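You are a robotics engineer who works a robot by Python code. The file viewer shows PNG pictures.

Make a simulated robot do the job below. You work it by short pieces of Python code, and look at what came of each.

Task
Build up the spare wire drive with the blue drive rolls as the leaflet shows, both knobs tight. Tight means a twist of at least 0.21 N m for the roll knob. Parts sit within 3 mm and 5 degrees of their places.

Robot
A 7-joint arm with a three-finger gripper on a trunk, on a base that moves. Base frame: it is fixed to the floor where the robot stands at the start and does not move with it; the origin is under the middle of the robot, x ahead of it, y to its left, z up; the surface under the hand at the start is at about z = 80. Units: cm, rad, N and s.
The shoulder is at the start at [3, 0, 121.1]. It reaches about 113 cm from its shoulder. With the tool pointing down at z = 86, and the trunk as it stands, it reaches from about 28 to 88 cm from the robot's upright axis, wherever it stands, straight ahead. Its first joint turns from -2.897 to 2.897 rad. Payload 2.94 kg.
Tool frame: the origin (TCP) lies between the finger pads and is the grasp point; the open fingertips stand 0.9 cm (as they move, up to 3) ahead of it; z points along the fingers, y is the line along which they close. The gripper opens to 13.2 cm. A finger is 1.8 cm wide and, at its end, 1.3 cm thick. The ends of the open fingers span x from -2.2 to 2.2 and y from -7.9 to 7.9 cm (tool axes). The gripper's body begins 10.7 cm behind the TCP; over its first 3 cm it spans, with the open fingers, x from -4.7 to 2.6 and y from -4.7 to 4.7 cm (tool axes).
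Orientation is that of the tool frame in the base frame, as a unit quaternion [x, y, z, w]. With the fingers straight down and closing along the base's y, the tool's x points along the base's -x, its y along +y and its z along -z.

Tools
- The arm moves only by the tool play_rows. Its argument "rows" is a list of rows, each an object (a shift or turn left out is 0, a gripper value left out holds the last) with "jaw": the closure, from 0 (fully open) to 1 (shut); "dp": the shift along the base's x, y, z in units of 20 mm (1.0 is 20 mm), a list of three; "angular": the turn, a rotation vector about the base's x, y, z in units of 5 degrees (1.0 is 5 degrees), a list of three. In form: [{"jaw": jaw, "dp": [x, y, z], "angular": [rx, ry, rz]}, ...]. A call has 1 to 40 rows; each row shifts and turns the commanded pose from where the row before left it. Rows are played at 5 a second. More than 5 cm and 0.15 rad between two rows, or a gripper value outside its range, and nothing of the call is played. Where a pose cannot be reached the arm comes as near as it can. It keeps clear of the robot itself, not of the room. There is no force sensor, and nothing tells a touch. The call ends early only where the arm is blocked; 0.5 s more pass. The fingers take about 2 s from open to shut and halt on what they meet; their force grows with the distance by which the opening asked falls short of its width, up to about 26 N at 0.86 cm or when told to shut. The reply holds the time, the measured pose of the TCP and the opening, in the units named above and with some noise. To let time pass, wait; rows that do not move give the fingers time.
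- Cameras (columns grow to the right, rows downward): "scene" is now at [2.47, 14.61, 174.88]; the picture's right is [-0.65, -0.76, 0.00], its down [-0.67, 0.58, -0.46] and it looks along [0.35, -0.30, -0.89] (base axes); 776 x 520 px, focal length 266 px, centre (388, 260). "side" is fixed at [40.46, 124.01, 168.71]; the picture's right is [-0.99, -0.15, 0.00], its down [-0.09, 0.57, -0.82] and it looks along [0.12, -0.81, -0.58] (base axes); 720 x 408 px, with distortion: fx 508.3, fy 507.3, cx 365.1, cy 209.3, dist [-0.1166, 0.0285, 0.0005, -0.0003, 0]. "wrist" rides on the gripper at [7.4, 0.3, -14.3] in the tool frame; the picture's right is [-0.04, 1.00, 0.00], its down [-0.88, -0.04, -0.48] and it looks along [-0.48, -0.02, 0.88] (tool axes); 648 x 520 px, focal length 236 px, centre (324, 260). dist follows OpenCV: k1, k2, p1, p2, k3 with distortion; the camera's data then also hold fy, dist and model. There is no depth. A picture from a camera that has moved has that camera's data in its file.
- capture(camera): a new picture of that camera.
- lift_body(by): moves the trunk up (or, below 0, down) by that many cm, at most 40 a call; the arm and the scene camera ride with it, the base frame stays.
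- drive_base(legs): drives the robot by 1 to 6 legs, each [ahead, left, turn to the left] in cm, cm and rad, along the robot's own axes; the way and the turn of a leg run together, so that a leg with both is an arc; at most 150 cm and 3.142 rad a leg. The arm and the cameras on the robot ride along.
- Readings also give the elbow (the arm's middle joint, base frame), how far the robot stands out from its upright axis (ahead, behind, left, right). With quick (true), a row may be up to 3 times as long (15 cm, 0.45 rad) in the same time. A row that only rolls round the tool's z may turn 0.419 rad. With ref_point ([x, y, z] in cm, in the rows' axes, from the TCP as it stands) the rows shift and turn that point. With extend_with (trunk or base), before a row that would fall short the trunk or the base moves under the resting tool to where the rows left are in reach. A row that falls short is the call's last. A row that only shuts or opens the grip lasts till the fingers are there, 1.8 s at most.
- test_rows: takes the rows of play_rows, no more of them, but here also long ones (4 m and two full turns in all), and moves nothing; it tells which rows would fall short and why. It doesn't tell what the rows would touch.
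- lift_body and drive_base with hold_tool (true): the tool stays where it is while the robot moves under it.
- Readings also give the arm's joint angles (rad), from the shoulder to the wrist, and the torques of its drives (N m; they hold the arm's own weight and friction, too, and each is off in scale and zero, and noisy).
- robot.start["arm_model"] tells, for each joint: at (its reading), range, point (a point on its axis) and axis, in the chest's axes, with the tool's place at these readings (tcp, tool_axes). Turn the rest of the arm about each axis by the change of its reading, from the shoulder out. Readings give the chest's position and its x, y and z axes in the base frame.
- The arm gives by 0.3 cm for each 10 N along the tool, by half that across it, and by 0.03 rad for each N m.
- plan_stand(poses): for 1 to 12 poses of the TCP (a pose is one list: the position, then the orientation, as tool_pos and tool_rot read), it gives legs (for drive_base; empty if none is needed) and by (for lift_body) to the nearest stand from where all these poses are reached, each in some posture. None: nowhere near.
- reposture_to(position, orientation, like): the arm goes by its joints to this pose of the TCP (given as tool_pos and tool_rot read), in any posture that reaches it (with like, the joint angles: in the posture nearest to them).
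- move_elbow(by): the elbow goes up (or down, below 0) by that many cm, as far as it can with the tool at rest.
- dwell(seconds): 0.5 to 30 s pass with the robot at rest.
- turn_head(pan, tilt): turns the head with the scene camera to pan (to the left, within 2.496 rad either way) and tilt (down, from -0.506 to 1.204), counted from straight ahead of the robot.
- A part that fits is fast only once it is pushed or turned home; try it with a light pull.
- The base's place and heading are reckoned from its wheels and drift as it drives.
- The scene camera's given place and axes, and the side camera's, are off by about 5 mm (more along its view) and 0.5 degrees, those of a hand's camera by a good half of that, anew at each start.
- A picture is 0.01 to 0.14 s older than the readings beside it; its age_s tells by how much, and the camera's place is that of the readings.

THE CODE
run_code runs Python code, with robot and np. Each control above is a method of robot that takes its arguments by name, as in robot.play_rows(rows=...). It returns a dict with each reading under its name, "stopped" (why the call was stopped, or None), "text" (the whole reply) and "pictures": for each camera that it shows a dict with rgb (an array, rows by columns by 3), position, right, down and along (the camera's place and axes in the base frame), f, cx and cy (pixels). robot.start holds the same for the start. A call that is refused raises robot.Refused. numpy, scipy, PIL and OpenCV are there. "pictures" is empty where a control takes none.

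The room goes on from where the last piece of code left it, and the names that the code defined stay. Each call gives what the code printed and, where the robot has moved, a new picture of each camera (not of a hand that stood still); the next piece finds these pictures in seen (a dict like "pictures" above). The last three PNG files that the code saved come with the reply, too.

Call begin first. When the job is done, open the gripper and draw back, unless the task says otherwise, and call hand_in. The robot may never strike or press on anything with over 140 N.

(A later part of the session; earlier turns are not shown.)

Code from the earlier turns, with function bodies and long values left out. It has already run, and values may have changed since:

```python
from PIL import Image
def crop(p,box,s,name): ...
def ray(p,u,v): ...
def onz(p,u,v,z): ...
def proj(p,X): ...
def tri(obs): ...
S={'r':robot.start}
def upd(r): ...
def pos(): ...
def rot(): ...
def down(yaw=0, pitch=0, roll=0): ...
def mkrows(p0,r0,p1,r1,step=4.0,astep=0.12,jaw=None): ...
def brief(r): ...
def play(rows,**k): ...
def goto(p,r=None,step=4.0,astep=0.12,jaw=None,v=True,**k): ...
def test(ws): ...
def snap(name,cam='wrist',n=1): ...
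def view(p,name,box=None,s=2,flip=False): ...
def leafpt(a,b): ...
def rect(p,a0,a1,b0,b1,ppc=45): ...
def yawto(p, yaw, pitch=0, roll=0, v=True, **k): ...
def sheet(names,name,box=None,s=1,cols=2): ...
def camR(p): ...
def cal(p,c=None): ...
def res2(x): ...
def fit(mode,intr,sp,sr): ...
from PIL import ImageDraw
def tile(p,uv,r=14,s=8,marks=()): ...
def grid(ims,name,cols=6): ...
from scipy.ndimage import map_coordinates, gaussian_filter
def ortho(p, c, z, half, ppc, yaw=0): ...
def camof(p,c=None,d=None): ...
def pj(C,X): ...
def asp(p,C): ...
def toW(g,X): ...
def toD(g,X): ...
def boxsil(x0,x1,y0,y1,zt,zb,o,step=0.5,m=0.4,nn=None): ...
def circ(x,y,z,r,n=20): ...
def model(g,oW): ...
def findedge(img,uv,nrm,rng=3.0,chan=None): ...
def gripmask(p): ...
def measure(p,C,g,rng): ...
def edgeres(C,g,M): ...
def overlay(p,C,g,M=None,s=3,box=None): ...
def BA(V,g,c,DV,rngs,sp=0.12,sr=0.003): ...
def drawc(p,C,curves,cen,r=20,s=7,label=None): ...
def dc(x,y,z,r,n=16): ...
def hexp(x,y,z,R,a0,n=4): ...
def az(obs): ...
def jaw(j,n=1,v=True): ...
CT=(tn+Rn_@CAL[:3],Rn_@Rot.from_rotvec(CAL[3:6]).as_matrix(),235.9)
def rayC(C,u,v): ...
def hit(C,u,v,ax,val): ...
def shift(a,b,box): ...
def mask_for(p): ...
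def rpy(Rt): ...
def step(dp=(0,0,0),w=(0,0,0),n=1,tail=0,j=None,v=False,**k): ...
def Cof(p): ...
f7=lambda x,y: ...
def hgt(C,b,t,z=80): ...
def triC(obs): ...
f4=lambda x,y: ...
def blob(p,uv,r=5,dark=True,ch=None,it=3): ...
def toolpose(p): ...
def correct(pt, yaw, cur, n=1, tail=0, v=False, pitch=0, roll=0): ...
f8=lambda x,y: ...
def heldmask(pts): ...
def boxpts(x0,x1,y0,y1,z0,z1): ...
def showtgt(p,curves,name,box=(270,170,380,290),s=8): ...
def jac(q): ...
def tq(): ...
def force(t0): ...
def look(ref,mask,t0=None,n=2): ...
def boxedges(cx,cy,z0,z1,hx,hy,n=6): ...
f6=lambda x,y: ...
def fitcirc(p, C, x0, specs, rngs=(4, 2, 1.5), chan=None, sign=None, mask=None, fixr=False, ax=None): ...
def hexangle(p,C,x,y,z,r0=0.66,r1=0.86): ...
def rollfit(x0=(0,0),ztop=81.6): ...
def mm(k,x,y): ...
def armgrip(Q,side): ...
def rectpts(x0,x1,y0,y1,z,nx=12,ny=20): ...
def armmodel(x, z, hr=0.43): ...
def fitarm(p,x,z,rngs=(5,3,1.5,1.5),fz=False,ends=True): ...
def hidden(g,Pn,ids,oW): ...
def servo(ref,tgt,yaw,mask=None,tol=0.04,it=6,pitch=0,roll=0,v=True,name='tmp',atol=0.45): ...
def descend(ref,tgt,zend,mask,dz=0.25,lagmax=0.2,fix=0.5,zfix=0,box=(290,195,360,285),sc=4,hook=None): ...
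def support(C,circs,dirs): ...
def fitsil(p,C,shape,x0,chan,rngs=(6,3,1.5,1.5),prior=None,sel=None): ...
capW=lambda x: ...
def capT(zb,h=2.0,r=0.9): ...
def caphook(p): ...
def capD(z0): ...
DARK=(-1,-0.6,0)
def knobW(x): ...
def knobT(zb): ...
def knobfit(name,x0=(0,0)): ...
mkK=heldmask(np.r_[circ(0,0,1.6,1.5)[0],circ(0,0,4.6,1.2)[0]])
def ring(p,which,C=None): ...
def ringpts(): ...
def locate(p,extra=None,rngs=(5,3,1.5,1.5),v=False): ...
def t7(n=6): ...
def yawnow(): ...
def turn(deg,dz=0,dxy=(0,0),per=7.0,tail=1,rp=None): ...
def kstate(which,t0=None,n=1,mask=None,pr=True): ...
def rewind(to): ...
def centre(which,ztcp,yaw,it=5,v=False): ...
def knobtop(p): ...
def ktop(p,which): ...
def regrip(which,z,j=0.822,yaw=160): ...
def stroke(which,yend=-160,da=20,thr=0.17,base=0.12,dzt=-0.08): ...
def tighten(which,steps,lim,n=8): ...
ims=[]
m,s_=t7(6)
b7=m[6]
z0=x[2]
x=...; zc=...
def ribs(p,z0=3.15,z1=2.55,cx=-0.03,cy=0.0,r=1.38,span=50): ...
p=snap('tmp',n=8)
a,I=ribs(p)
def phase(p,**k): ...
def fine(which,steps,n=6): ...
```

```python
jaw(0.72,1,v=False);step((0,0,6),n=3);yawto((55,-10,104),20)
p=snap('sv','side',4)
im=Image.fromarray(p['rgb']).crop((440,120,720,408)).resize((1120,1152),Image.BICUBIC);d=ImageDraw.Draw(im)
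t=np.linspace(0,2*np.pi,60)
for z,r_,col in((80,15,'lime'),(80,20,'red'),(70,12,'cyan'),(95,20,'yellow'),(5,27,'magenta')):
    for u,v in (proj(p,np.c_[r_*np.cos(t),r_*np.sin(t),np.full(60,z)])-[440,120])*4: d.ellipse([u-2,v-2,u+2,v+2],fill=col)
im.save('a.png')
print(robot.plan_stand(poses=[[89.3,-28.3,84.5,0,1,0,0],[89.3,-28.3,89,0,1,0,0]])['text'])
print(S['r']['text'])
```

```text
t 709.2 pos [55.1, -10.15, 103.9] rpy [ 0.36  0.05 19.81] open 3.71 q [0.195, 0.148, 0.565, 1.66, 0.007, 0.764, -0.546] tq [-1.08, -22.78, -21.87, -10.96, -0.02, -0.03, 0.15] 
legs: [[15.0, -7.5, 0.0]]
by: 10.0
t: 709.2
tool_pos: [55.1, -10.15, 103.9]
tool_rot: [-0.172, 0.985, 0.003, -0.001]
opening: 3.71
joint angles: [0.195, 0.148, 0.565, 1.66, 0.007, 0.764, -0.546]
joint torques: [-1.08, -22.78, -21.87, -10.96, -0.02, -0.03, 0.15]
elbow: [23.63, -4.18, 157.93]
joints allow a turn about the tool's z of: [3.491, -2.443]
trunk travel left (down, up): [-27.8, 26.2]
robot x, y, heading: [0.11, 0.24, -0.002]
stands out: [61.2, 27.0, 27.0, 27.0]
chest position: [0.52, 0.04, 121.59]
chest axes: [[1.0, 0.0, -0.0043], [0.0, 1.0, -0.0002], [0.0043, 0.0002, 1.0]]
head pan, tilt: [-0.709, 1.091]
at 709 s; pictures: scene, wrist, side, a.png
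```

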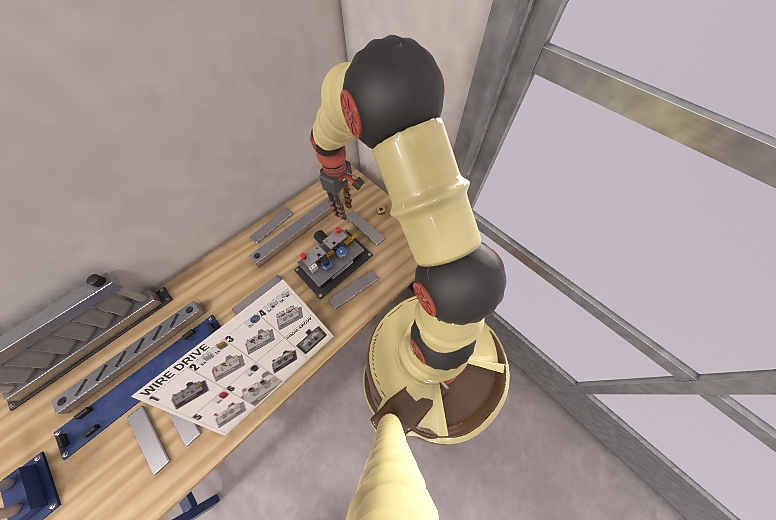

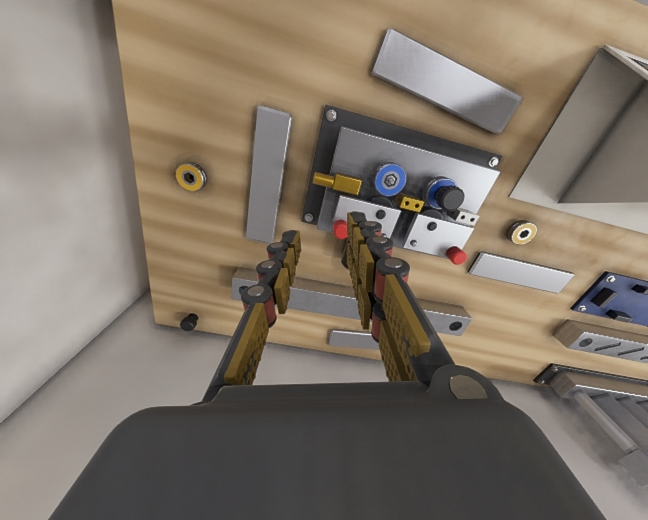

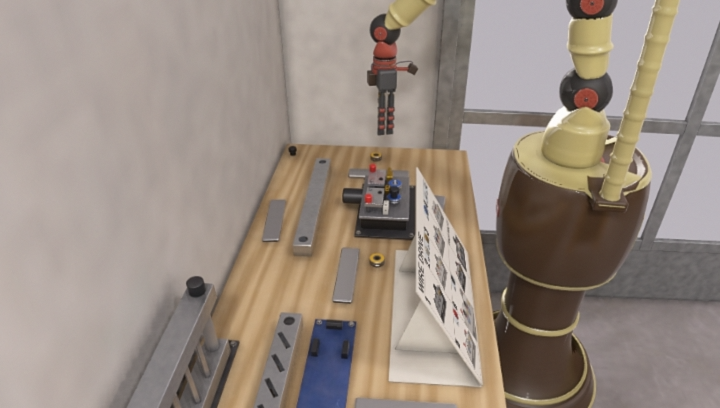

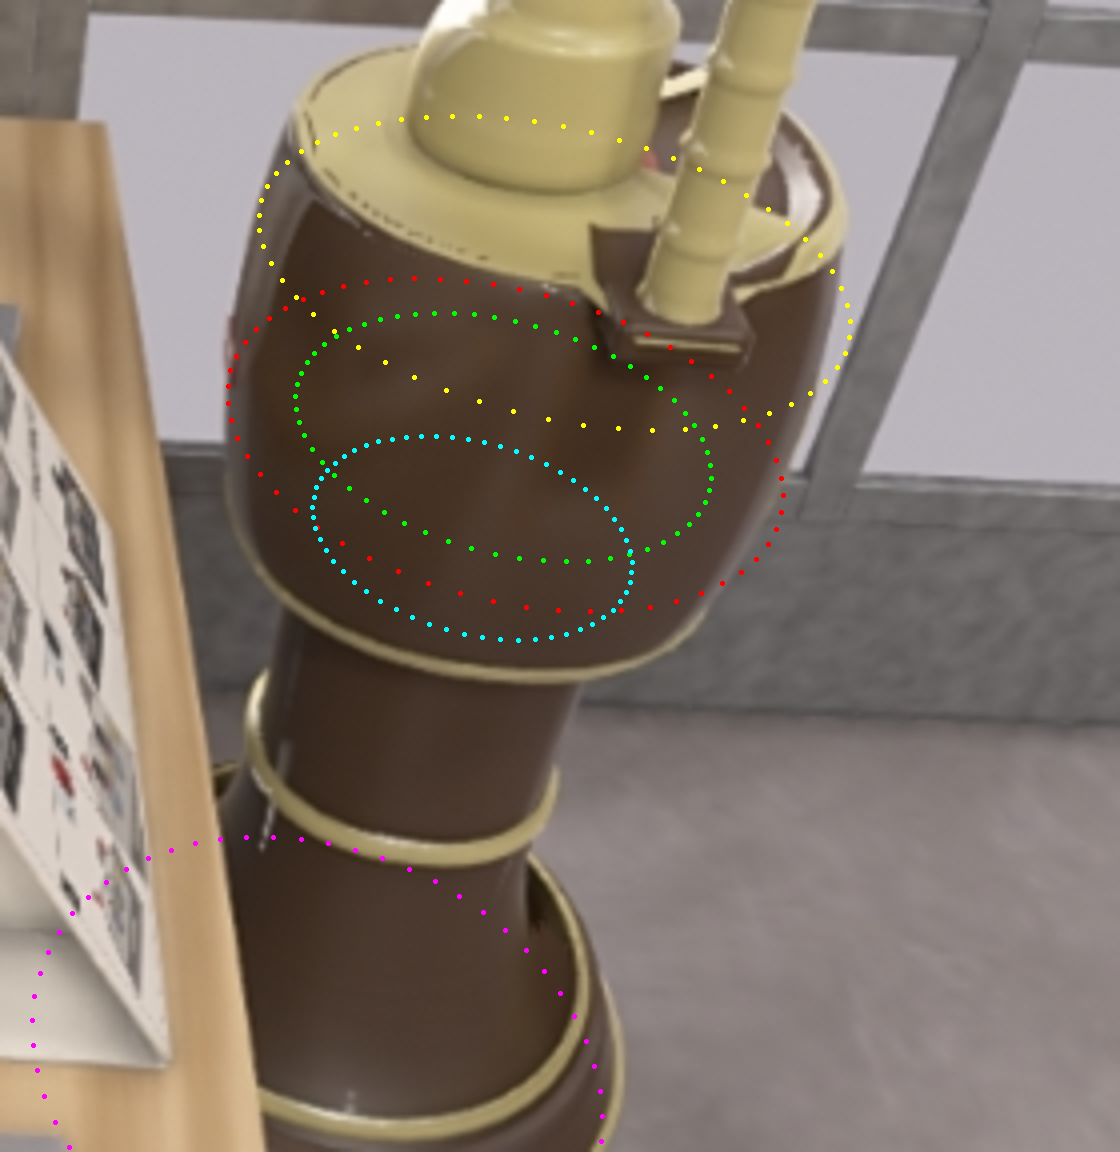

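```python
r=robot.capture(camera='scene')
print(r['text'][:3000])
from PIL import Image
Image.fromarray(r['pictures']['scene']['rgb']).resize((1552,1040),Image.LANCZOS).save('sc.png')
r2=robot.capture(camera='side')
Image.fromarray(r2['pictures']['side']['rgb']).resize((1440,816),Image.LANCZOS).save('sd.png')
import inspect
```

```text
taken
at 709 s; pictures: sc.png, sd.png
```

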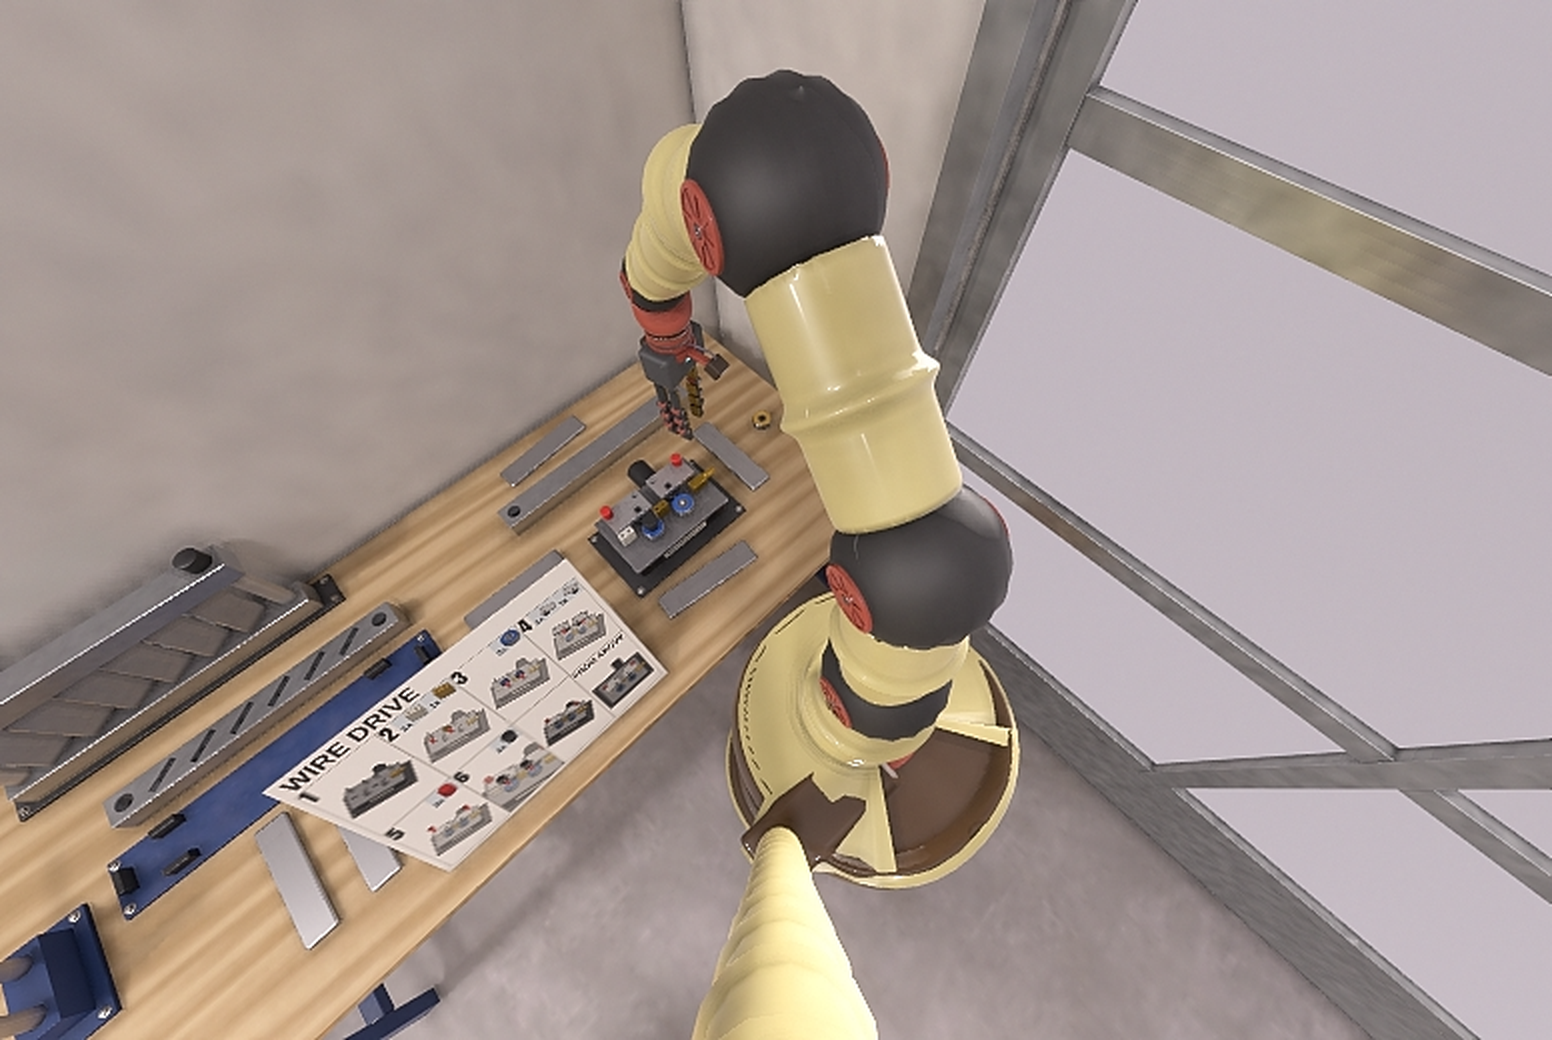

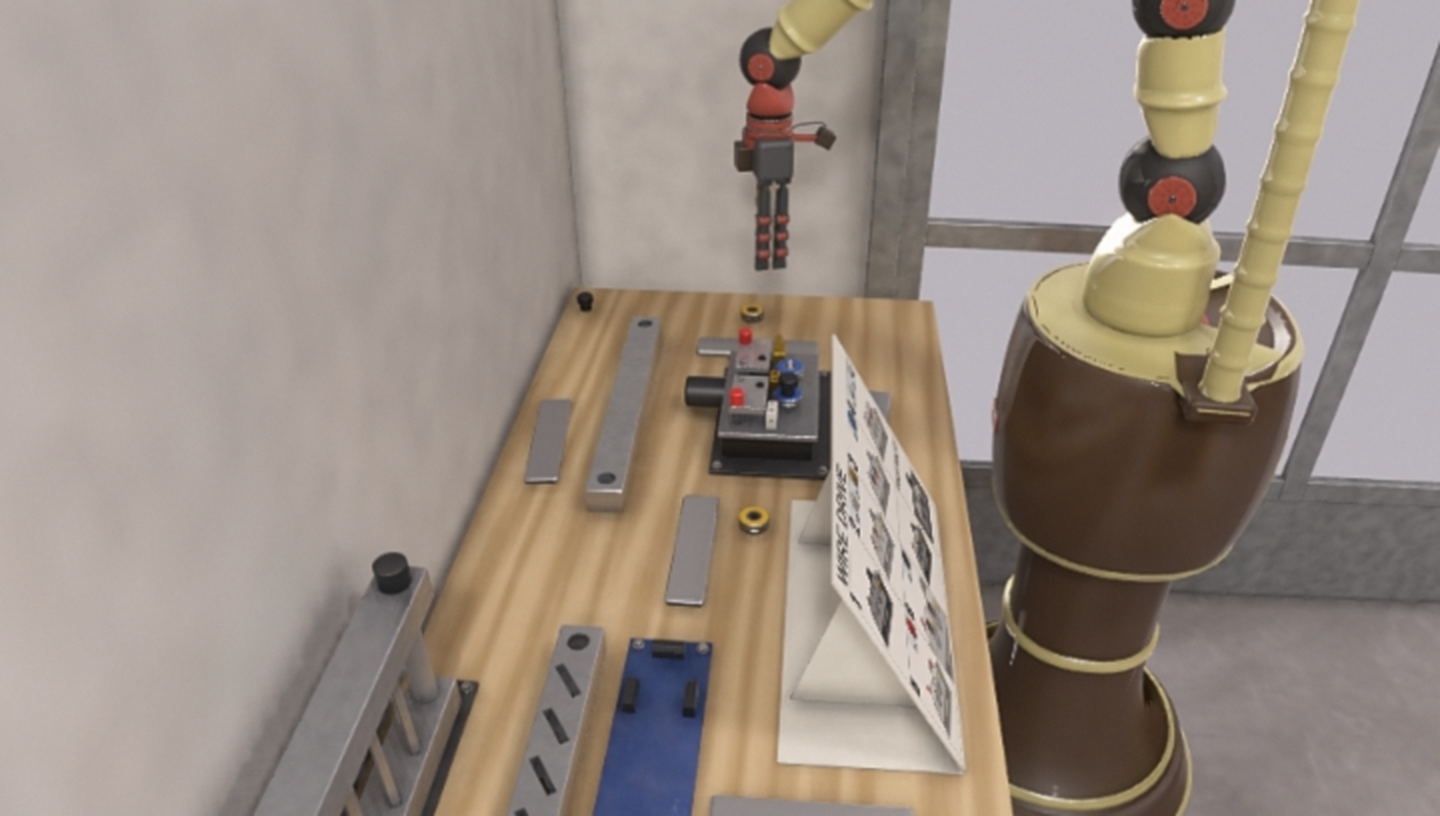

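```python
print(S['r']['text'][:1800])
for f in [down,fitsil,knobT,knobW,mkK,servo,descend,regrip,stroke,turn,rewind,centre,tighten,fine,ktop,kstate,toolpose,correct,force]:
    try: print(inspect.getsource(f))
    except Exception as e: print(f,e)
for pit in (8,12,16,-8,-12,-16):
    print(pit,down(-17,pit).apply([0,0,1]) if hasattr(down(0),'apply') else down(-17,pit))
```

```text
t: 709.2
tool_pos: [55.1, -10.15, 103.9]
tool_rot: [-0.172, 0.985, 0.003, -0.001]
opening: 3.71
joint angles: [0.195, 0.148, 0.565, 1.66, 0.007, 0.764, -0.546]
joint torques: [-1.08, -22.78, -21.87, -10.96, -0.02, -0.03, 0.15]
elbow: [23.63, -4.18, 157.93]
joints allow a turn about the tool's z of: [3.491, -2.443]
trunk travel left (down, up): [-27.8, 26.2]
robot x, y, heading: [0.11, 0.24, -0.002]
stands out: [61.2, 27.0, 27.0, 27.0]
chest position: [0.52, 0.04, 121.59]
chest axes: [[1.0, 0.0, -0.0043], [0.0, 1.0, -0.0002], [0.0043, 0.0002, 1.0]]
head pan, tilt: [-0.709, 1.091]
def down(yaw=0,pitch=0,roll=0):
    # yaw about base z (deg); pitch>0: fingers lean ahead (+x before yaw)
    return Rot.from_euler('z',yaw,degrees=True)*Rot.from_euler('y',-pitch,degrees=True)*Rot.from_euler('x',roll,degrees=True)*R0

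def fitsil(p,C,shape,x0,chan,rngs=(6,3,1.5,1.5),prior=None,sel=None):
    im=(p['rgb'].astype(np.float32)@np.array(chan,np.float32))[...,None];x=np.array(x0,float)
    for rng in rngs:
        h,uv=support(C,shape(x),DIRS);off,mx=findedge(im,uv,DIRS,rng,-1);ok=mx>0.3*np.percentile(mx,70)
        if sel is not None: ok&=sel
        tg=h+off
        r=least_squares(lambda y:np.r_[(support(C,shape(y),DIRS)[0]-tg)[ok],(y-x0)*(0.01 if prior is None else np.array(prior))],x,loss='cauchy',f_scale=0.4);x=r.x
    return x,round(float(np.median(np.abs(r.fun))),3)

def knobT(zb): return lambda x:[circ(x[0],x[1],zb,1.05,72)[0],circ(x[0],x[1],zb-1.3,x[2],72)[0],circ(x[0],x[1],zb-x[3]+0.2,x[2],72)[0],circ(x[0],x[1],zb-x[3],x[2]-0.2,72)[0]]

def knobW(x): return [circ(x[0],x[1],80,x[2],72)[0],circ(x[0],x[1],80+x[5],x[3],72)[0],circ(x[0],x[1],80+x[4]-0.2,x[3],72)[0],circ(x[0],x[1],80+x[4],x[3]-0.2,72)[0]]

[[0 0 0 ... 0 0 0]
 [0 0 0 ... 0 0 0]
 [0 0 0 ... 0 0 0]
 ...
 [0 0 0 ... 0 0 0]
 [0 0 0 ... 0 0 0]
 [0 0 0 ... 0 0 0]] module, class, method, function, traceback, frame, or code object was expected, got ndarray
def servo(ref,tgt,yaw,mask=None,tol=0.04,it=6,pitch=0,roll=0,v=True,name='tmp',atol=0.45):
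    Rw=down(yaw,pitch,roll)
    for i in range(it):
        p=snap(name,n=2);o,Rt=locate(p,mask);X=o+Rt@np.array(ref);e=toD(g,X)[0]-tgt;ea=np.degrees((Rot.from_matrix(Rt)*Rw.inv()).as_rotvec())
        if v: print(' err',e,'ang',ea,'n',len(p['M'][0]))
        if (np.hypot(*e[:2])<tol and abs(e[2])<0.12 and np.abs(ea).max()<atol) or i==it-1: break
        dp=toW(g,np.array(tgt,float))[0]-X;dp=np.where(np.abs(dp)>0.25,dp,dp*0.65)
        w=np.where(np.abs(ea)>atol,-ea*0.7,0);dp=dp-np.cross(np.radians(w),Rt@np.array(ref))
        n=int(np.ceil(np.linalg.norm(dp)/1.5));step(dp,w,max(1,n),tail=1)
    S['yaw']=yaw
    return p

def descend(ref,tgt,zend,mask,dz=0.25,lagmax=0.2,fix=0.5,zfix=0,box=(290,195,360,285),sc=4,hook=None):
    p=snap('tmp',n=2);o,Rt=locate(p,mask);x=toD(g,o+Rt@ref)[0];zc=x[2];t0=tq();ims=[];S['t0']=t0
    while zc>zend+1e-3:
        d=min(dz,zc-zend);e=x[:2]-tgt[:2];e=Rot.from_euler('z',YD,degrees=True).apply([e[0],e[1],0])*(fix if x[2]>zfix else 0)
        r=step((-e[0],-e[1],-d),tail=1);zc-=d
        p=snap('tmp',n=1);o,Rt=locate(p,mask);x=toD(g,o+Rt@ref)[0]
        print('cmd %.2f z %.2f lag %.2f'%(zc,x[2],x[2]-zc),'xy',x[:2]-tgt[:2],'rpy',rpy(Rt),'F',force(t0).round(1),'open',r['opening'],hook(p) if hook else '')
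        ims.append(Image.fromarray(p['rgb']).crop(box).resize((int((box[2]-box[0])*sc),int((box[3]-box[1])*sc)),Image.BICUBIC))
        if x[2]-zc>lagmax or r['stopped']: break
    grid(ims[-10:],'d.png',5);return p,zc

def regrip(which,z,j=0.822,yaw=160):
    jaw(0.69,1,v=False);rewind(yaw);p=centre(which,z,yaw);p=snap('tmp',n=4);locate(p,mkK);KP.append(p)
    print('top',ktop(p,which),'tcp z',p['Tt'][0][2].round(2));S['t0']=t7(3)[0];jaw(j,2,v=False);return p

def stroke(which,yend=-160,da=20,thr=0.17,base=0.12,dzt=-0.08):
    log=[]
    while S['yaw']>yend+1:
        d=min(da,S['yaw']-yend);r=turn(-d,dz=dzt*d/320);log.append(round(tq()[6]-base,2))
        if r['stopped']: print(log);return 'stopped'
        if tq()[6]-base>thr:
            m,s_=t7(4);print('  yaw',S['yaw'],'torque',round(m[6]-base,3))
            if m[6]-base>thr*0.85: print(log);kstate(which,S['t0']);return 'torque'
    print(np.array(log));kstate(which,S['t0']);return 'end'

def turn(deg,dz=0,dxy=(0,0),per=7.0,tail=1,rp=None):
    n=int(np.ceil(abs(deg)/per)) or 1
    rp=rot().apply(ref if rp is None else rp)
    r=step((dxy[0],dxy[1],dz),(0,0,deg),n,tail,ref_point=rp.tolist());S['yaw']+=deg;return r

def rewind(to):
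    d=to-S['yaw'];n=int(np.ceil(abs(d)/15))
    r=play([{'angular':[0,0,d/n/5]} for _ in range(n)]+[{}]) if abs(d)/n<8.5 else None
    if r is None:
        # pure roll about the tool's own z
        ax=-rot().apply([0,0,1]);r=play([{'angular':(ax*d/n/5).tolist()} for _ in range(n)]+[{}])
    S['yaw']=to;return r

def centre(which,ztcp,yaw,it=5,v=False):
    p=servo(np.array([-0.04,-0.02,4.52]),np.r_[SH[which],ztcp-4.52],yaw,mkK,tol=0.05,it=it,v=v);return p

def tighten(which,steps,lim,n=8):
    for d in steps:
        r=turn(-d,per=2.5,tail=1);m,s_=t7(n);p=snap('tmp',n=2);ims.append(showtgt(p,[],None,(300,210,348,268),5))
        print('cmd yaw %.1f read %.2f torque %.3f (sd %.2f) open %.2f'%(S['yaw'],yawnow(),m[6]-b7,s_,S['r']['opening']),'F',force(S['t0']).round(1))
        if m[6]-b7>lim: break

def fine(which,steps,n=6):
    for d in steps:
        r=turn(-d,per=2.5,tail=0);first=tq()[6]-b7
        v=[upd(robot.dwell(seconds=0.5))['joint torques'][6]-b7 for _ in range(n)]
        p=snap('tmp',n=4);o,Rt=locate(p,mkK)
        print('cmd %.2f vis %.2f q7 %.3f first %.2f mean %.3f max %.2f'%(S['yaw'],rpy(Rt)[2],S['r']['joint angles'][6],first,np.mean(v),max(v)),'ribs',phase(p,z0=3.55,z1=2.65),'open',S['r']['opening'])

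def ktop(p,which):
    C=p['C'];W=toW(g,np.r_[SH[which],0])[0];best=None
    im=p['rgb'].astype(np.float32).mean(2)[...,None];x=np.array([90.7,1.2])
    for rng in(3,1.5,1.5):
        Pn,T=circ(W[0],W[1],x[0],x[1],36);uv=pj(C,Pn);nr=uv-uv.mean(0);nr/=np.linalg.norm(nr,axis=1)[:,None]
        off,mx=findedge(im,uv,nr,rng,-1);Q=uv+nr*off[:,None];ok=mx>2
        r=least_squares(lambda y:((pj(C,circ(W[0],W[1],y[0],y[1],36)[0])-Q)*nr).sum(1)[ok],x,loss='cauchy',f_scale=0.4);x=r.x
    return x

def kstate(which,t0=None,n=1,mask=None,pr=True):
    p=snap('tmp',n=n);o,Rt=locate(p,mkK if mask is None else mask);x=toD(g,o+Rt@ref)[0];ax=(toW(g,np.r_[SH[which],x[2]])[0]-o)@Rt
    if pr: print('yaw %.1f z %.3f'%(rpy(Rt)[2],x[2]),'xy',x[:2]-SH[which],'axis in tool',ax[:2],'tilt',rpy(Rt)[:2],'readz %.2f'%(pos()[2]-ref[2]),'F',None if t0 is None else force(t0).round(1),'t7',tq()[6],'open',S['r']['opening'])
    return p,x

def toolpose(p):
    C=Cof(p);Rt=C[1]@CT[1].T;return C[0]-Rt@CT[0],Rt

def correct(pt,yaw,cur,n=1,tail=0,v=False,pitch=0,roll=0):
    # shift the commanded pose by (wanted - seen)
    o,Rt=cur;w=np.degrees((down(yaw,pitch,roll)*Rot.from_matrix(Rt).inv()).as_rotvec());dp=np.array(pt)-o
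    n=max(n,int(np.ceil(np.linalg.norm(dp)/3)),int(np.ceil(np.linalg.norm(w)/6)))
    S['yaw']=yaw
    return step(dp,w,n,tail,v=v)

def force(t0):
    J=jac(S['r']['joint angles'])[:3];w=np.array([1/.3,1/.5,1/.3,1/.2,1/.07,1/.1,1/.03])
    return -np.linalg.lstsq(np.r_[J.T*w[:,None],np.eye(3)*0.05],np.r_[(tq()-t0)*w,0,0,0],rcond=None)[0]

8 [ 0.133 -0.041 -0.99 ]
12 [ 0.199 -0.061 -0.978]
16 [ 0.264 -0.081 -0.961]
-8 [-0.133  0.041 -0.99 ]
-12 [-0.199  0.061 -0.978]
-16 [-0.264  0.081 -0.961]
at 709 s; pictures: none, as the robot has not moved
```

```python
K2=np.array([89.3,-28.3])
for pit in (6,9,12,15):
    R=down(-18,pit);z=R.apply([0,0,1]);c=np.r_[K2,82.1]
    tcp=c-z*2.45
    print(pit,tcp)
    test([((70,-20,100),down(-18,0)),(tcp-z*9,R),(tcp,R)])
```

```text
6 [ 89.056 -28.221  84.537]
would fall short: row 3 (row 3: the arm is stretched; short by 9.0 cm and 0.0 rad; no clear posture reaches the last pose from here; it does with the base 10.0 cm ahead and 0.0 to the left; it does with the tool turned by [0.244, -0.471, 0.035] rad about the base axes; with extend_with the robot looks for a place from which the rows are in reach)
9 [ 88.935 -28.182  84.52 ]
every row is in reach
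12 [ 88.816 -28.143  84.496]
every row is in reach
15 [ 88.697 -28.104  84.467]
every row is in reach
at 709 s; pictures: scene, wrist, side
```

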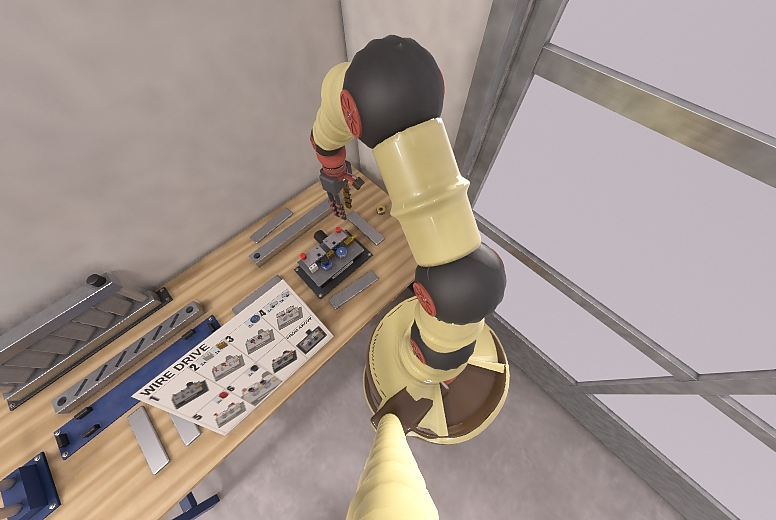

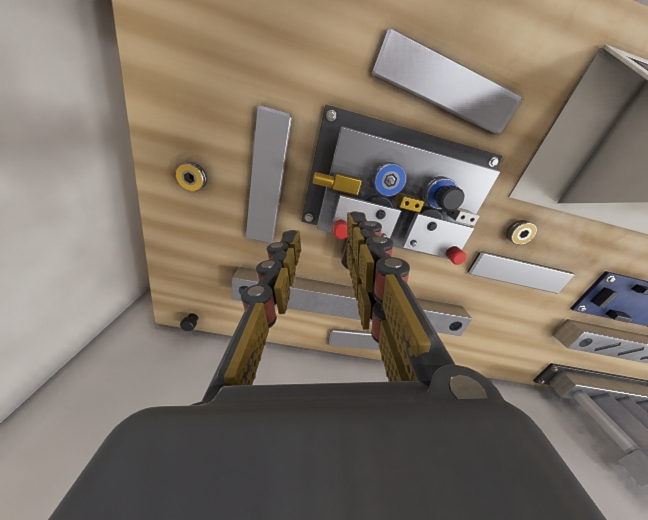

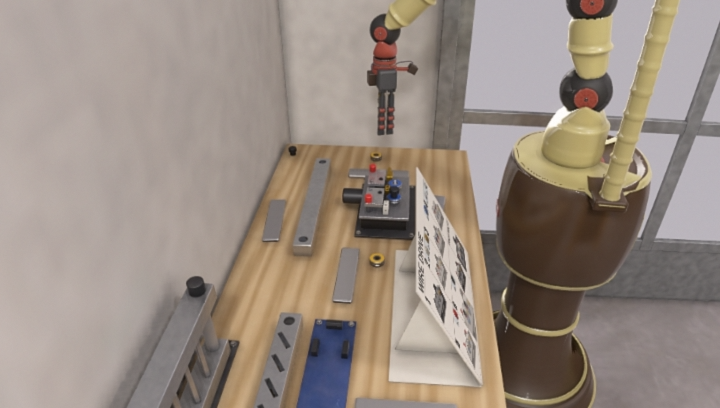

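```python
jaw(0.62,1,v=False)
yawto((72,-22,102),-18,0)
PIT=13;R=down(-18,PIT);z=R.apply([0,0,1]);c=np.r_[K2,82.1];tcp=c-z*2.45
goto(tcp-z*10,R,step=2.5,astep=0.06)
p=snap('k2a',n=3);view(p,'w.png',s=2)
print(Cof(p)[0],toolpose(p)[0],S['r']['joint angles'])
```

```text
t 712.0 pos [71.91, -21.9, 102.15] rpy [ -0.13   0.1  -17.61] open 5.0 q [0.309, 0.639, 0.377, 1.11, -0.003, 1.012, 0.003] tq [-1.18, -33.88, -25.58, -12.76, -0.04, -0.07, 0.07] 
t 714.9 pos [86.69, -27.46, 93.97] rpy [ -0.19 -13.17 -18.39] open 5.0 q [0.318, 1.049, 0.25, 0.71, -0.003, 0.895, 0.005] tq [-0.69, -41.15, -27.8, -13.88, 0.08, -0.52, 0.1] 
[ 76.696 -23.792 106.295] [ 86.754 -27.475  94.058] [0.318, 1.049, 0.25, 0.71, -0.003, 0.895, 0.005]
at 715 s; pictures: scene, wrist, side, w.png
```

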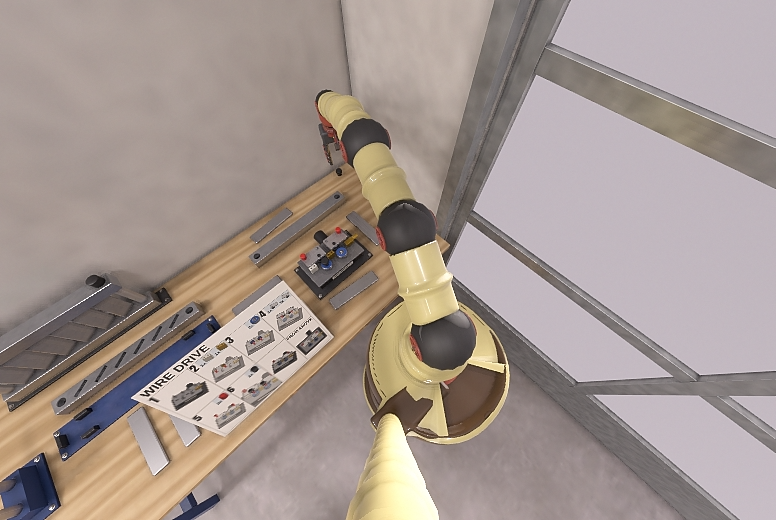

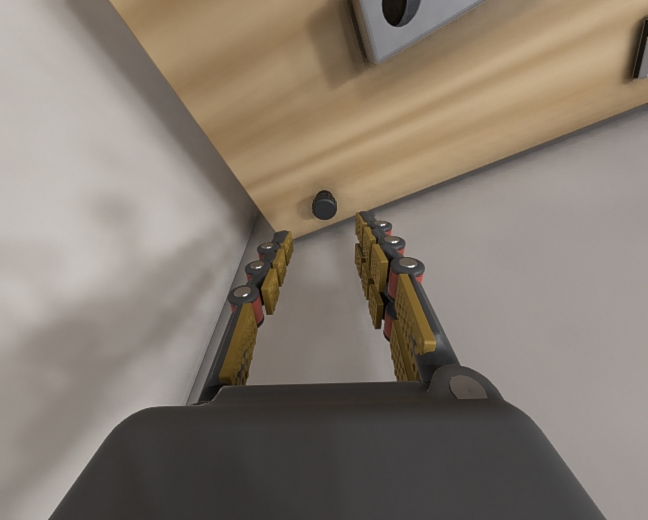

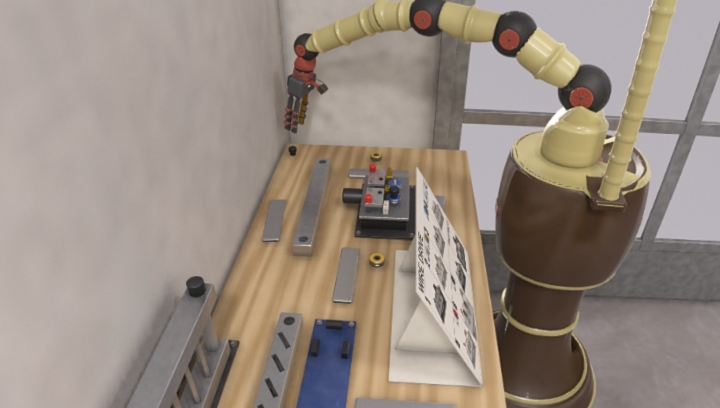

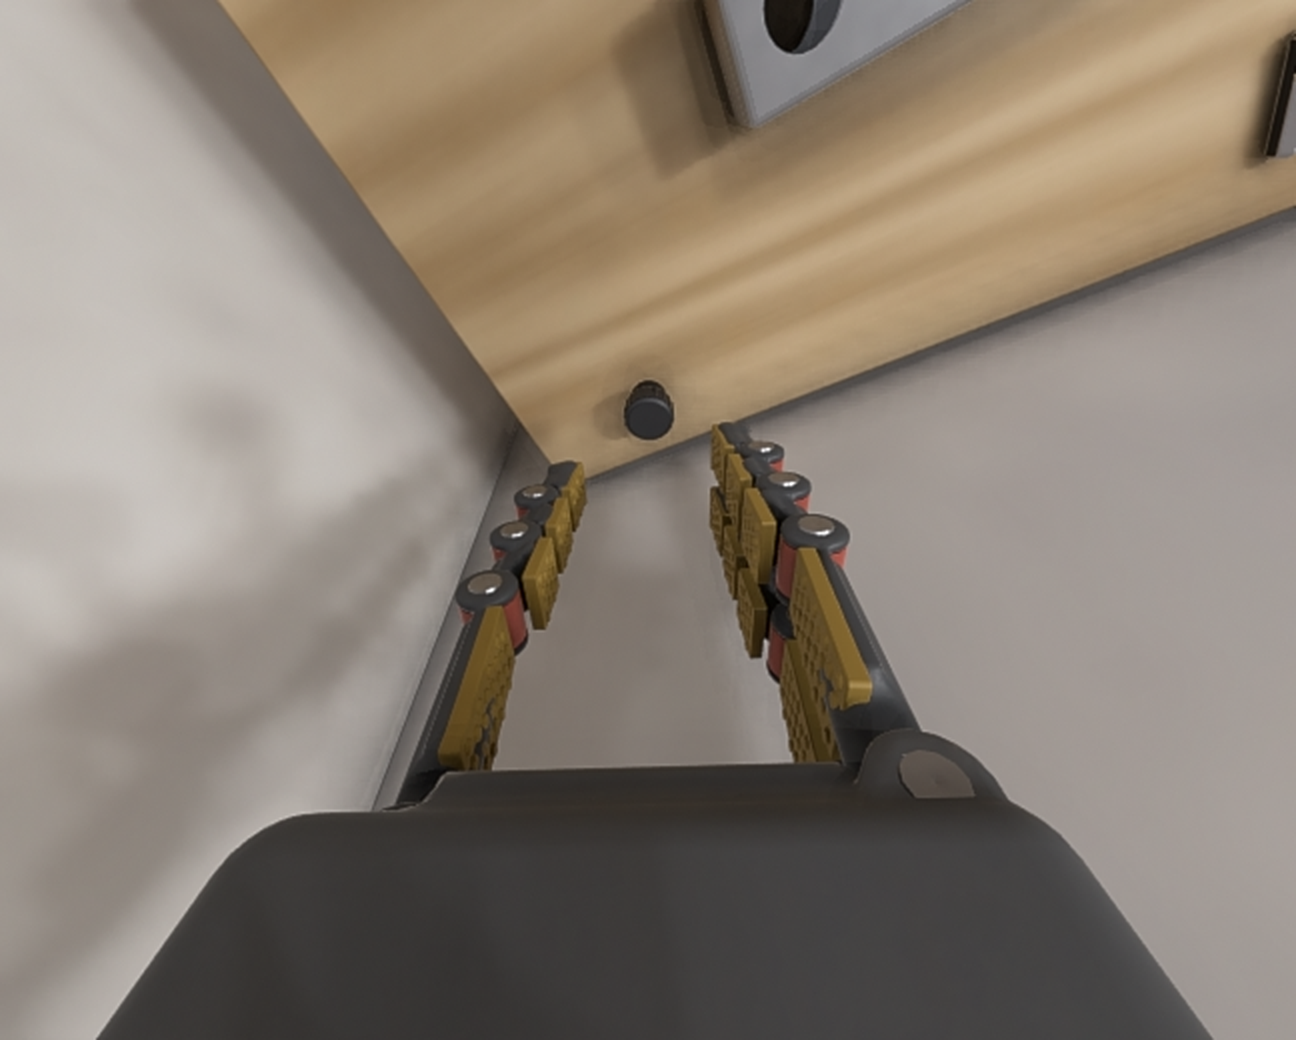

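```python
def kfitW(name,x0,z0=80):
    p=snap(name,n=3);C=Cof(p)
    sh=lambda x:knobW([x[0],x[1],1.05,x[2],x[3],1.3])
    x,m=fitsil(p,C,sh,tuple(x0)+(1.39,2.85),DARK,prior=(.01,.01,1,1));o,Rt=toolpose(p)
    print('knob',x,m,'head centre in tool',(np.r_[x[:2],82.1]-o)@Rt,'tcp',o,'rpy',rpy(Rt));return p,x
p,x=kfitW('k2a',K2)
C=Cof(p)
print([hit(C,np.array(u)/2,80) for u in [(562,487),(1296,205),(220,0)]])
c=np.r_[x[:2],82.1];tcp=c-z*2.45
jaw(0.66,1,v=False)
correct(tcp-z*5,-18,toolpose(p),n=3,tail=1,pitch=PIT)
p,x=kfitW('k2b',x[:2]);view(p,'w.png',(240,160,420,320),5)
```

```text
knob [ 89.449 -28.345   1.372   2.85 ] 0.042 head centre in tool [-0.026  0.048 12.289] tcp [ 86.754 -27.475  94.058] rpy [ -0.122 -13.206 -18.341]
Traceback (most recent call last):
  File "code89", line 8, in <module>
    print([hit(C,np.array(u)/2,80) for u in [(562,487),(1296,205),(220,0)]])
           ~~~^^^^^^^^^^^^^^^^^^^^
TypeError: hit() missing 2 required positional arguments: 'ax' and 'val'
at 715 s; pictures: none, as the robot has not moved
```

```python
c=np.r_[x[:2],82.1];tcp=c-z*2.45
jaw(0.66,1,v=False)
correct(tcp-z*5,-18,toolpose(p),n=3,tail=1,pitch=PIT)
p,x=kfitW('k2b',x[:2]);view(p,'w.png',(240,160,420,320),5);brief(S['r'])
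```

```text
knob [ 89.466 -28.393   1.377   2.859] 0.037 head centre in tool [-0.193 -0.094  7.592] tcp [ 87.731 -27.728  89.465] rpy [ -0.047 -12.676 -17.872]
t 717.6 pos [87.75, -27.71, 89.5] rpy [ -0.21 -12.7  -17.92] open 4.46 q [0.318, 1.169, 0.218, 0.627, 0.002, 0.899, -0.007] tq [-0.78, -41.84, -27.99, -13.98, 0.1, -0.64, 0.15]
at 718 s; pictures: scene, wrist, side, w.png
```

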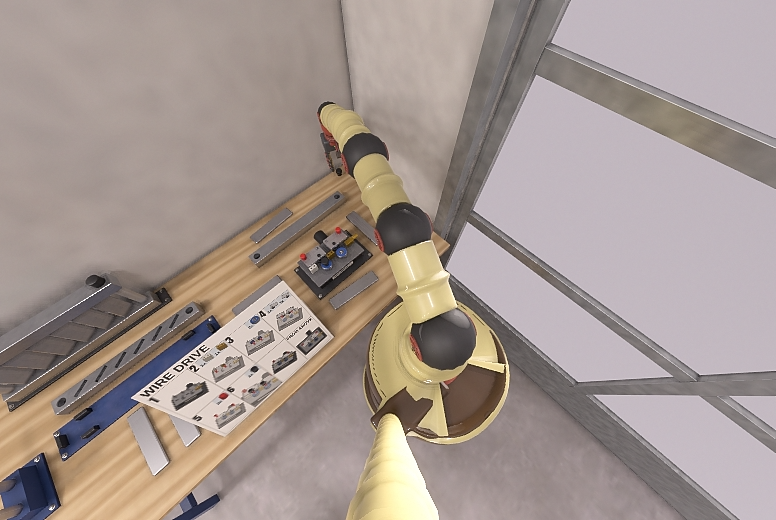

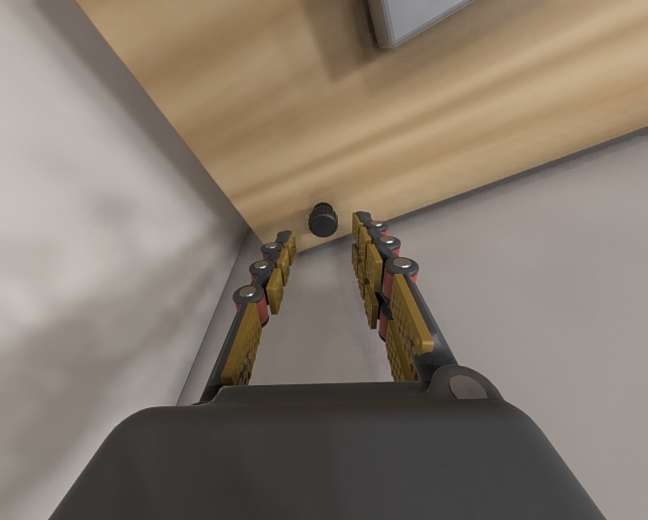

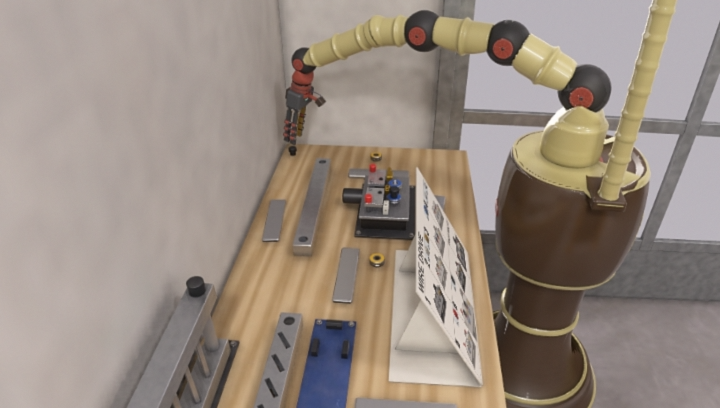

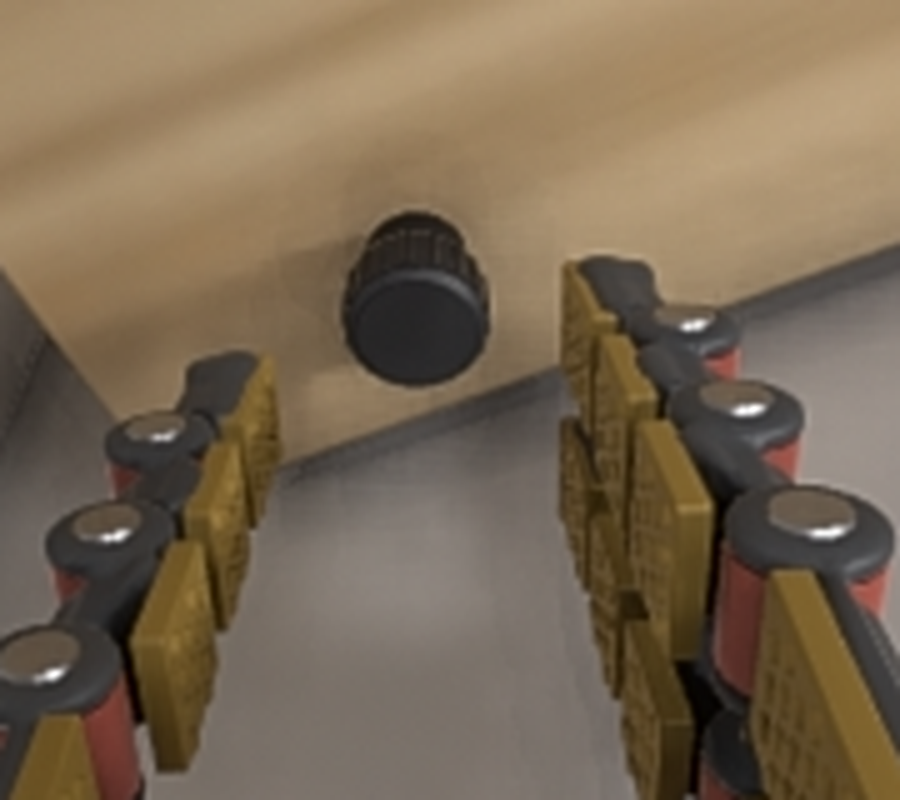

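```python
c=np.r_[x[:2],82.1];tcp=c-z*2.15
correct(tcp-z*1.5,-18,toolpose(p),n=3,tail=1,pitch=PIT)
p,x=kfitW('k2c',x[:2]);c=np.r_[x[:2],82.1];tcp=c-z*2.15
correct(tcp,-18,toolpose(p),n=2,tail=1,pitch=PIT)
p,x=kfitW('k2d',x[:2]);view(p,'w.png',(240,160,420,320),5);brief(S['r'])
```

```text
knob [ 89.417 -28.299   1.368   2.863] 0.051 head centre in tool [0.107 0.045 3.57 ] tcp [ 88.731 -28.145  85.602] rpy [  0.314 -13.031 -17.901]
knob [ 89.47  -28.368   1.365   2.834] 0.069 head centre in tool [0.052 0.054 2.09 ] tcp [ 89.046 -28.28   84.146] rpy [ -0.126 -13.295 -18.243]
t 719.8 pos [88.98, -28.19, 84.25] rpy [ -0.19 -13.29 -18.28] open 4.46 q [0.318, 1.33, 0.162, 0.51, -0.003, 0.901, 0.002] tq [-0.68, -43.47, -28.39, -14.15, 0.13, -0.53, 0.1]
at 720 s; pictures: scene, wrist, side, w.png
```

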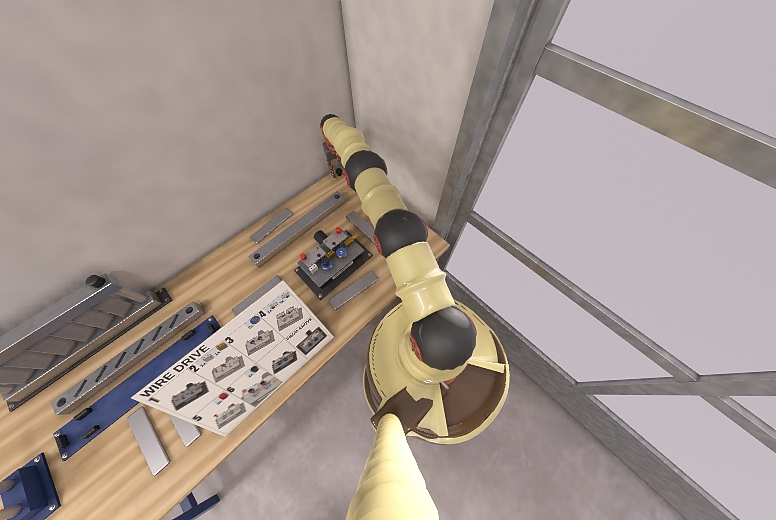

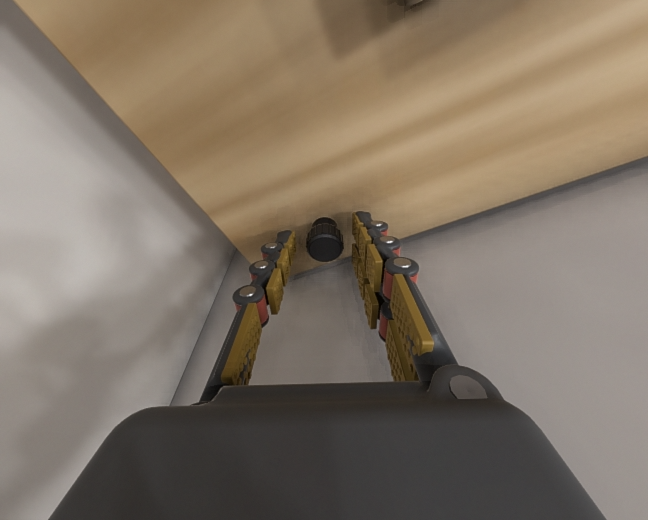

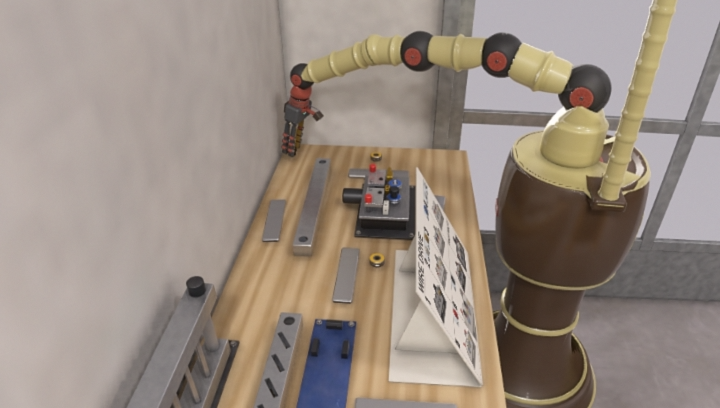

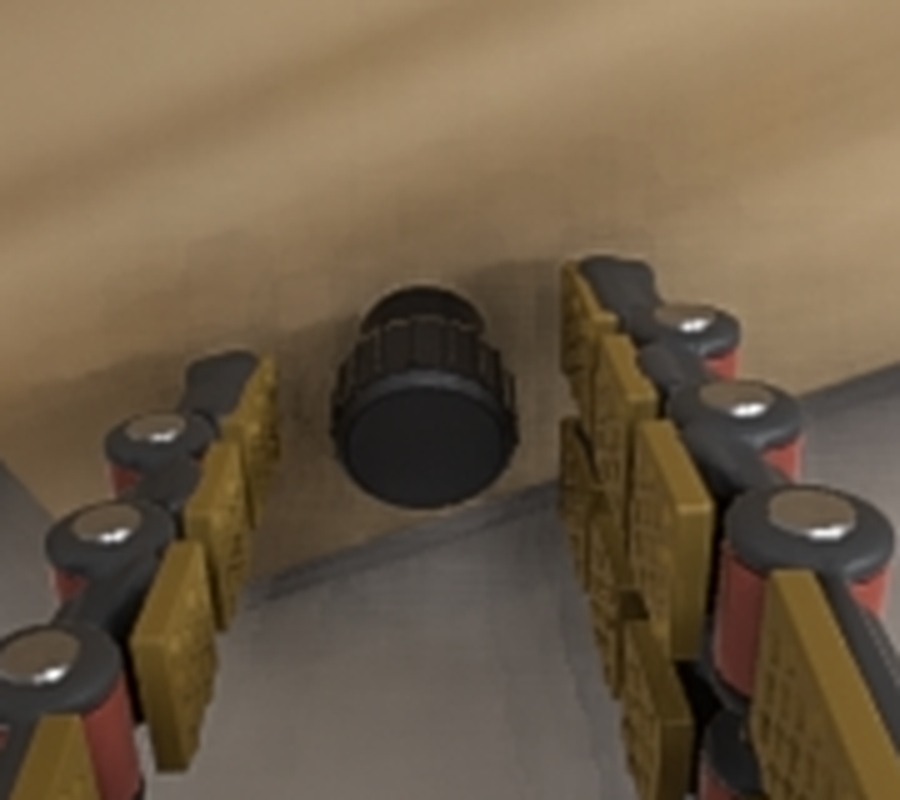

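```python
ims=[]
def crop(p): return Image.fromarray(p['rgb']).crop((285,195,365,275)).resize((400,400),Image.BICUBIC)
ims.append(crop(p))
for j in (0.75,0.8,0.83):
    jaw(j,2);ims.append(crop(snap('tmp',n=2)))
step(-z*1.0+np.array([0,0,0.5]),n=2,tail=1);ims.append(crop(snap('tmp',n=2)))
step(-z*3.0,n=2,tail=1,v=True);p=snap('k2e',n=4);ims.append(crop(p))
grid(ims,'d.png',3)
```

```text
t 720.9 pos [89.01, -28.14, 84.08] rpy [ -0.1  -13.27 -18.06] open 3.29 q [0.318, 1.333, 0.161, 0.508, -0.002, 0.904, 0.002] tq [-0.63, -43.74, -27.88, -13.69, 0.05, -0.6, 0.11] 
t 722.1 pos [88.99, -28.21, 84.22] rpy [ -0.23 -13.18 -18.04] open 2.74 q [0.318, 1.335, 0.159, 0.504, -0.003, 0.906, 0.003] tq [-1.04, -43.13, -28.0, -13.87, -0.05, -0.52, 0.15] 
t 723.3 pos [89.11, -28.24, 84.03] rpy [ -0.23 -13.18 -18.04] open 2.73 q [0.318, 1.337, 0.157, 0.504, -0.003, 0.908, 0.003] tq [-0.85, -43.55, -27.98, -13.79, 0.04, -0.61, 0.12] 
t 725.4 pos [88.23, -27.95, 88.51] rpy [ -0.23 -13.18 -18.04] open 2.73 q [0.318, 1.203, 0.204, 0.604, -0.003, 0.895, 0.002] tq [-1.01, -42.77, -28.63, -14.38, 0.01, -0.51, 0.16]
at 725 s; pictures: scene, wrist, side, d.png
```

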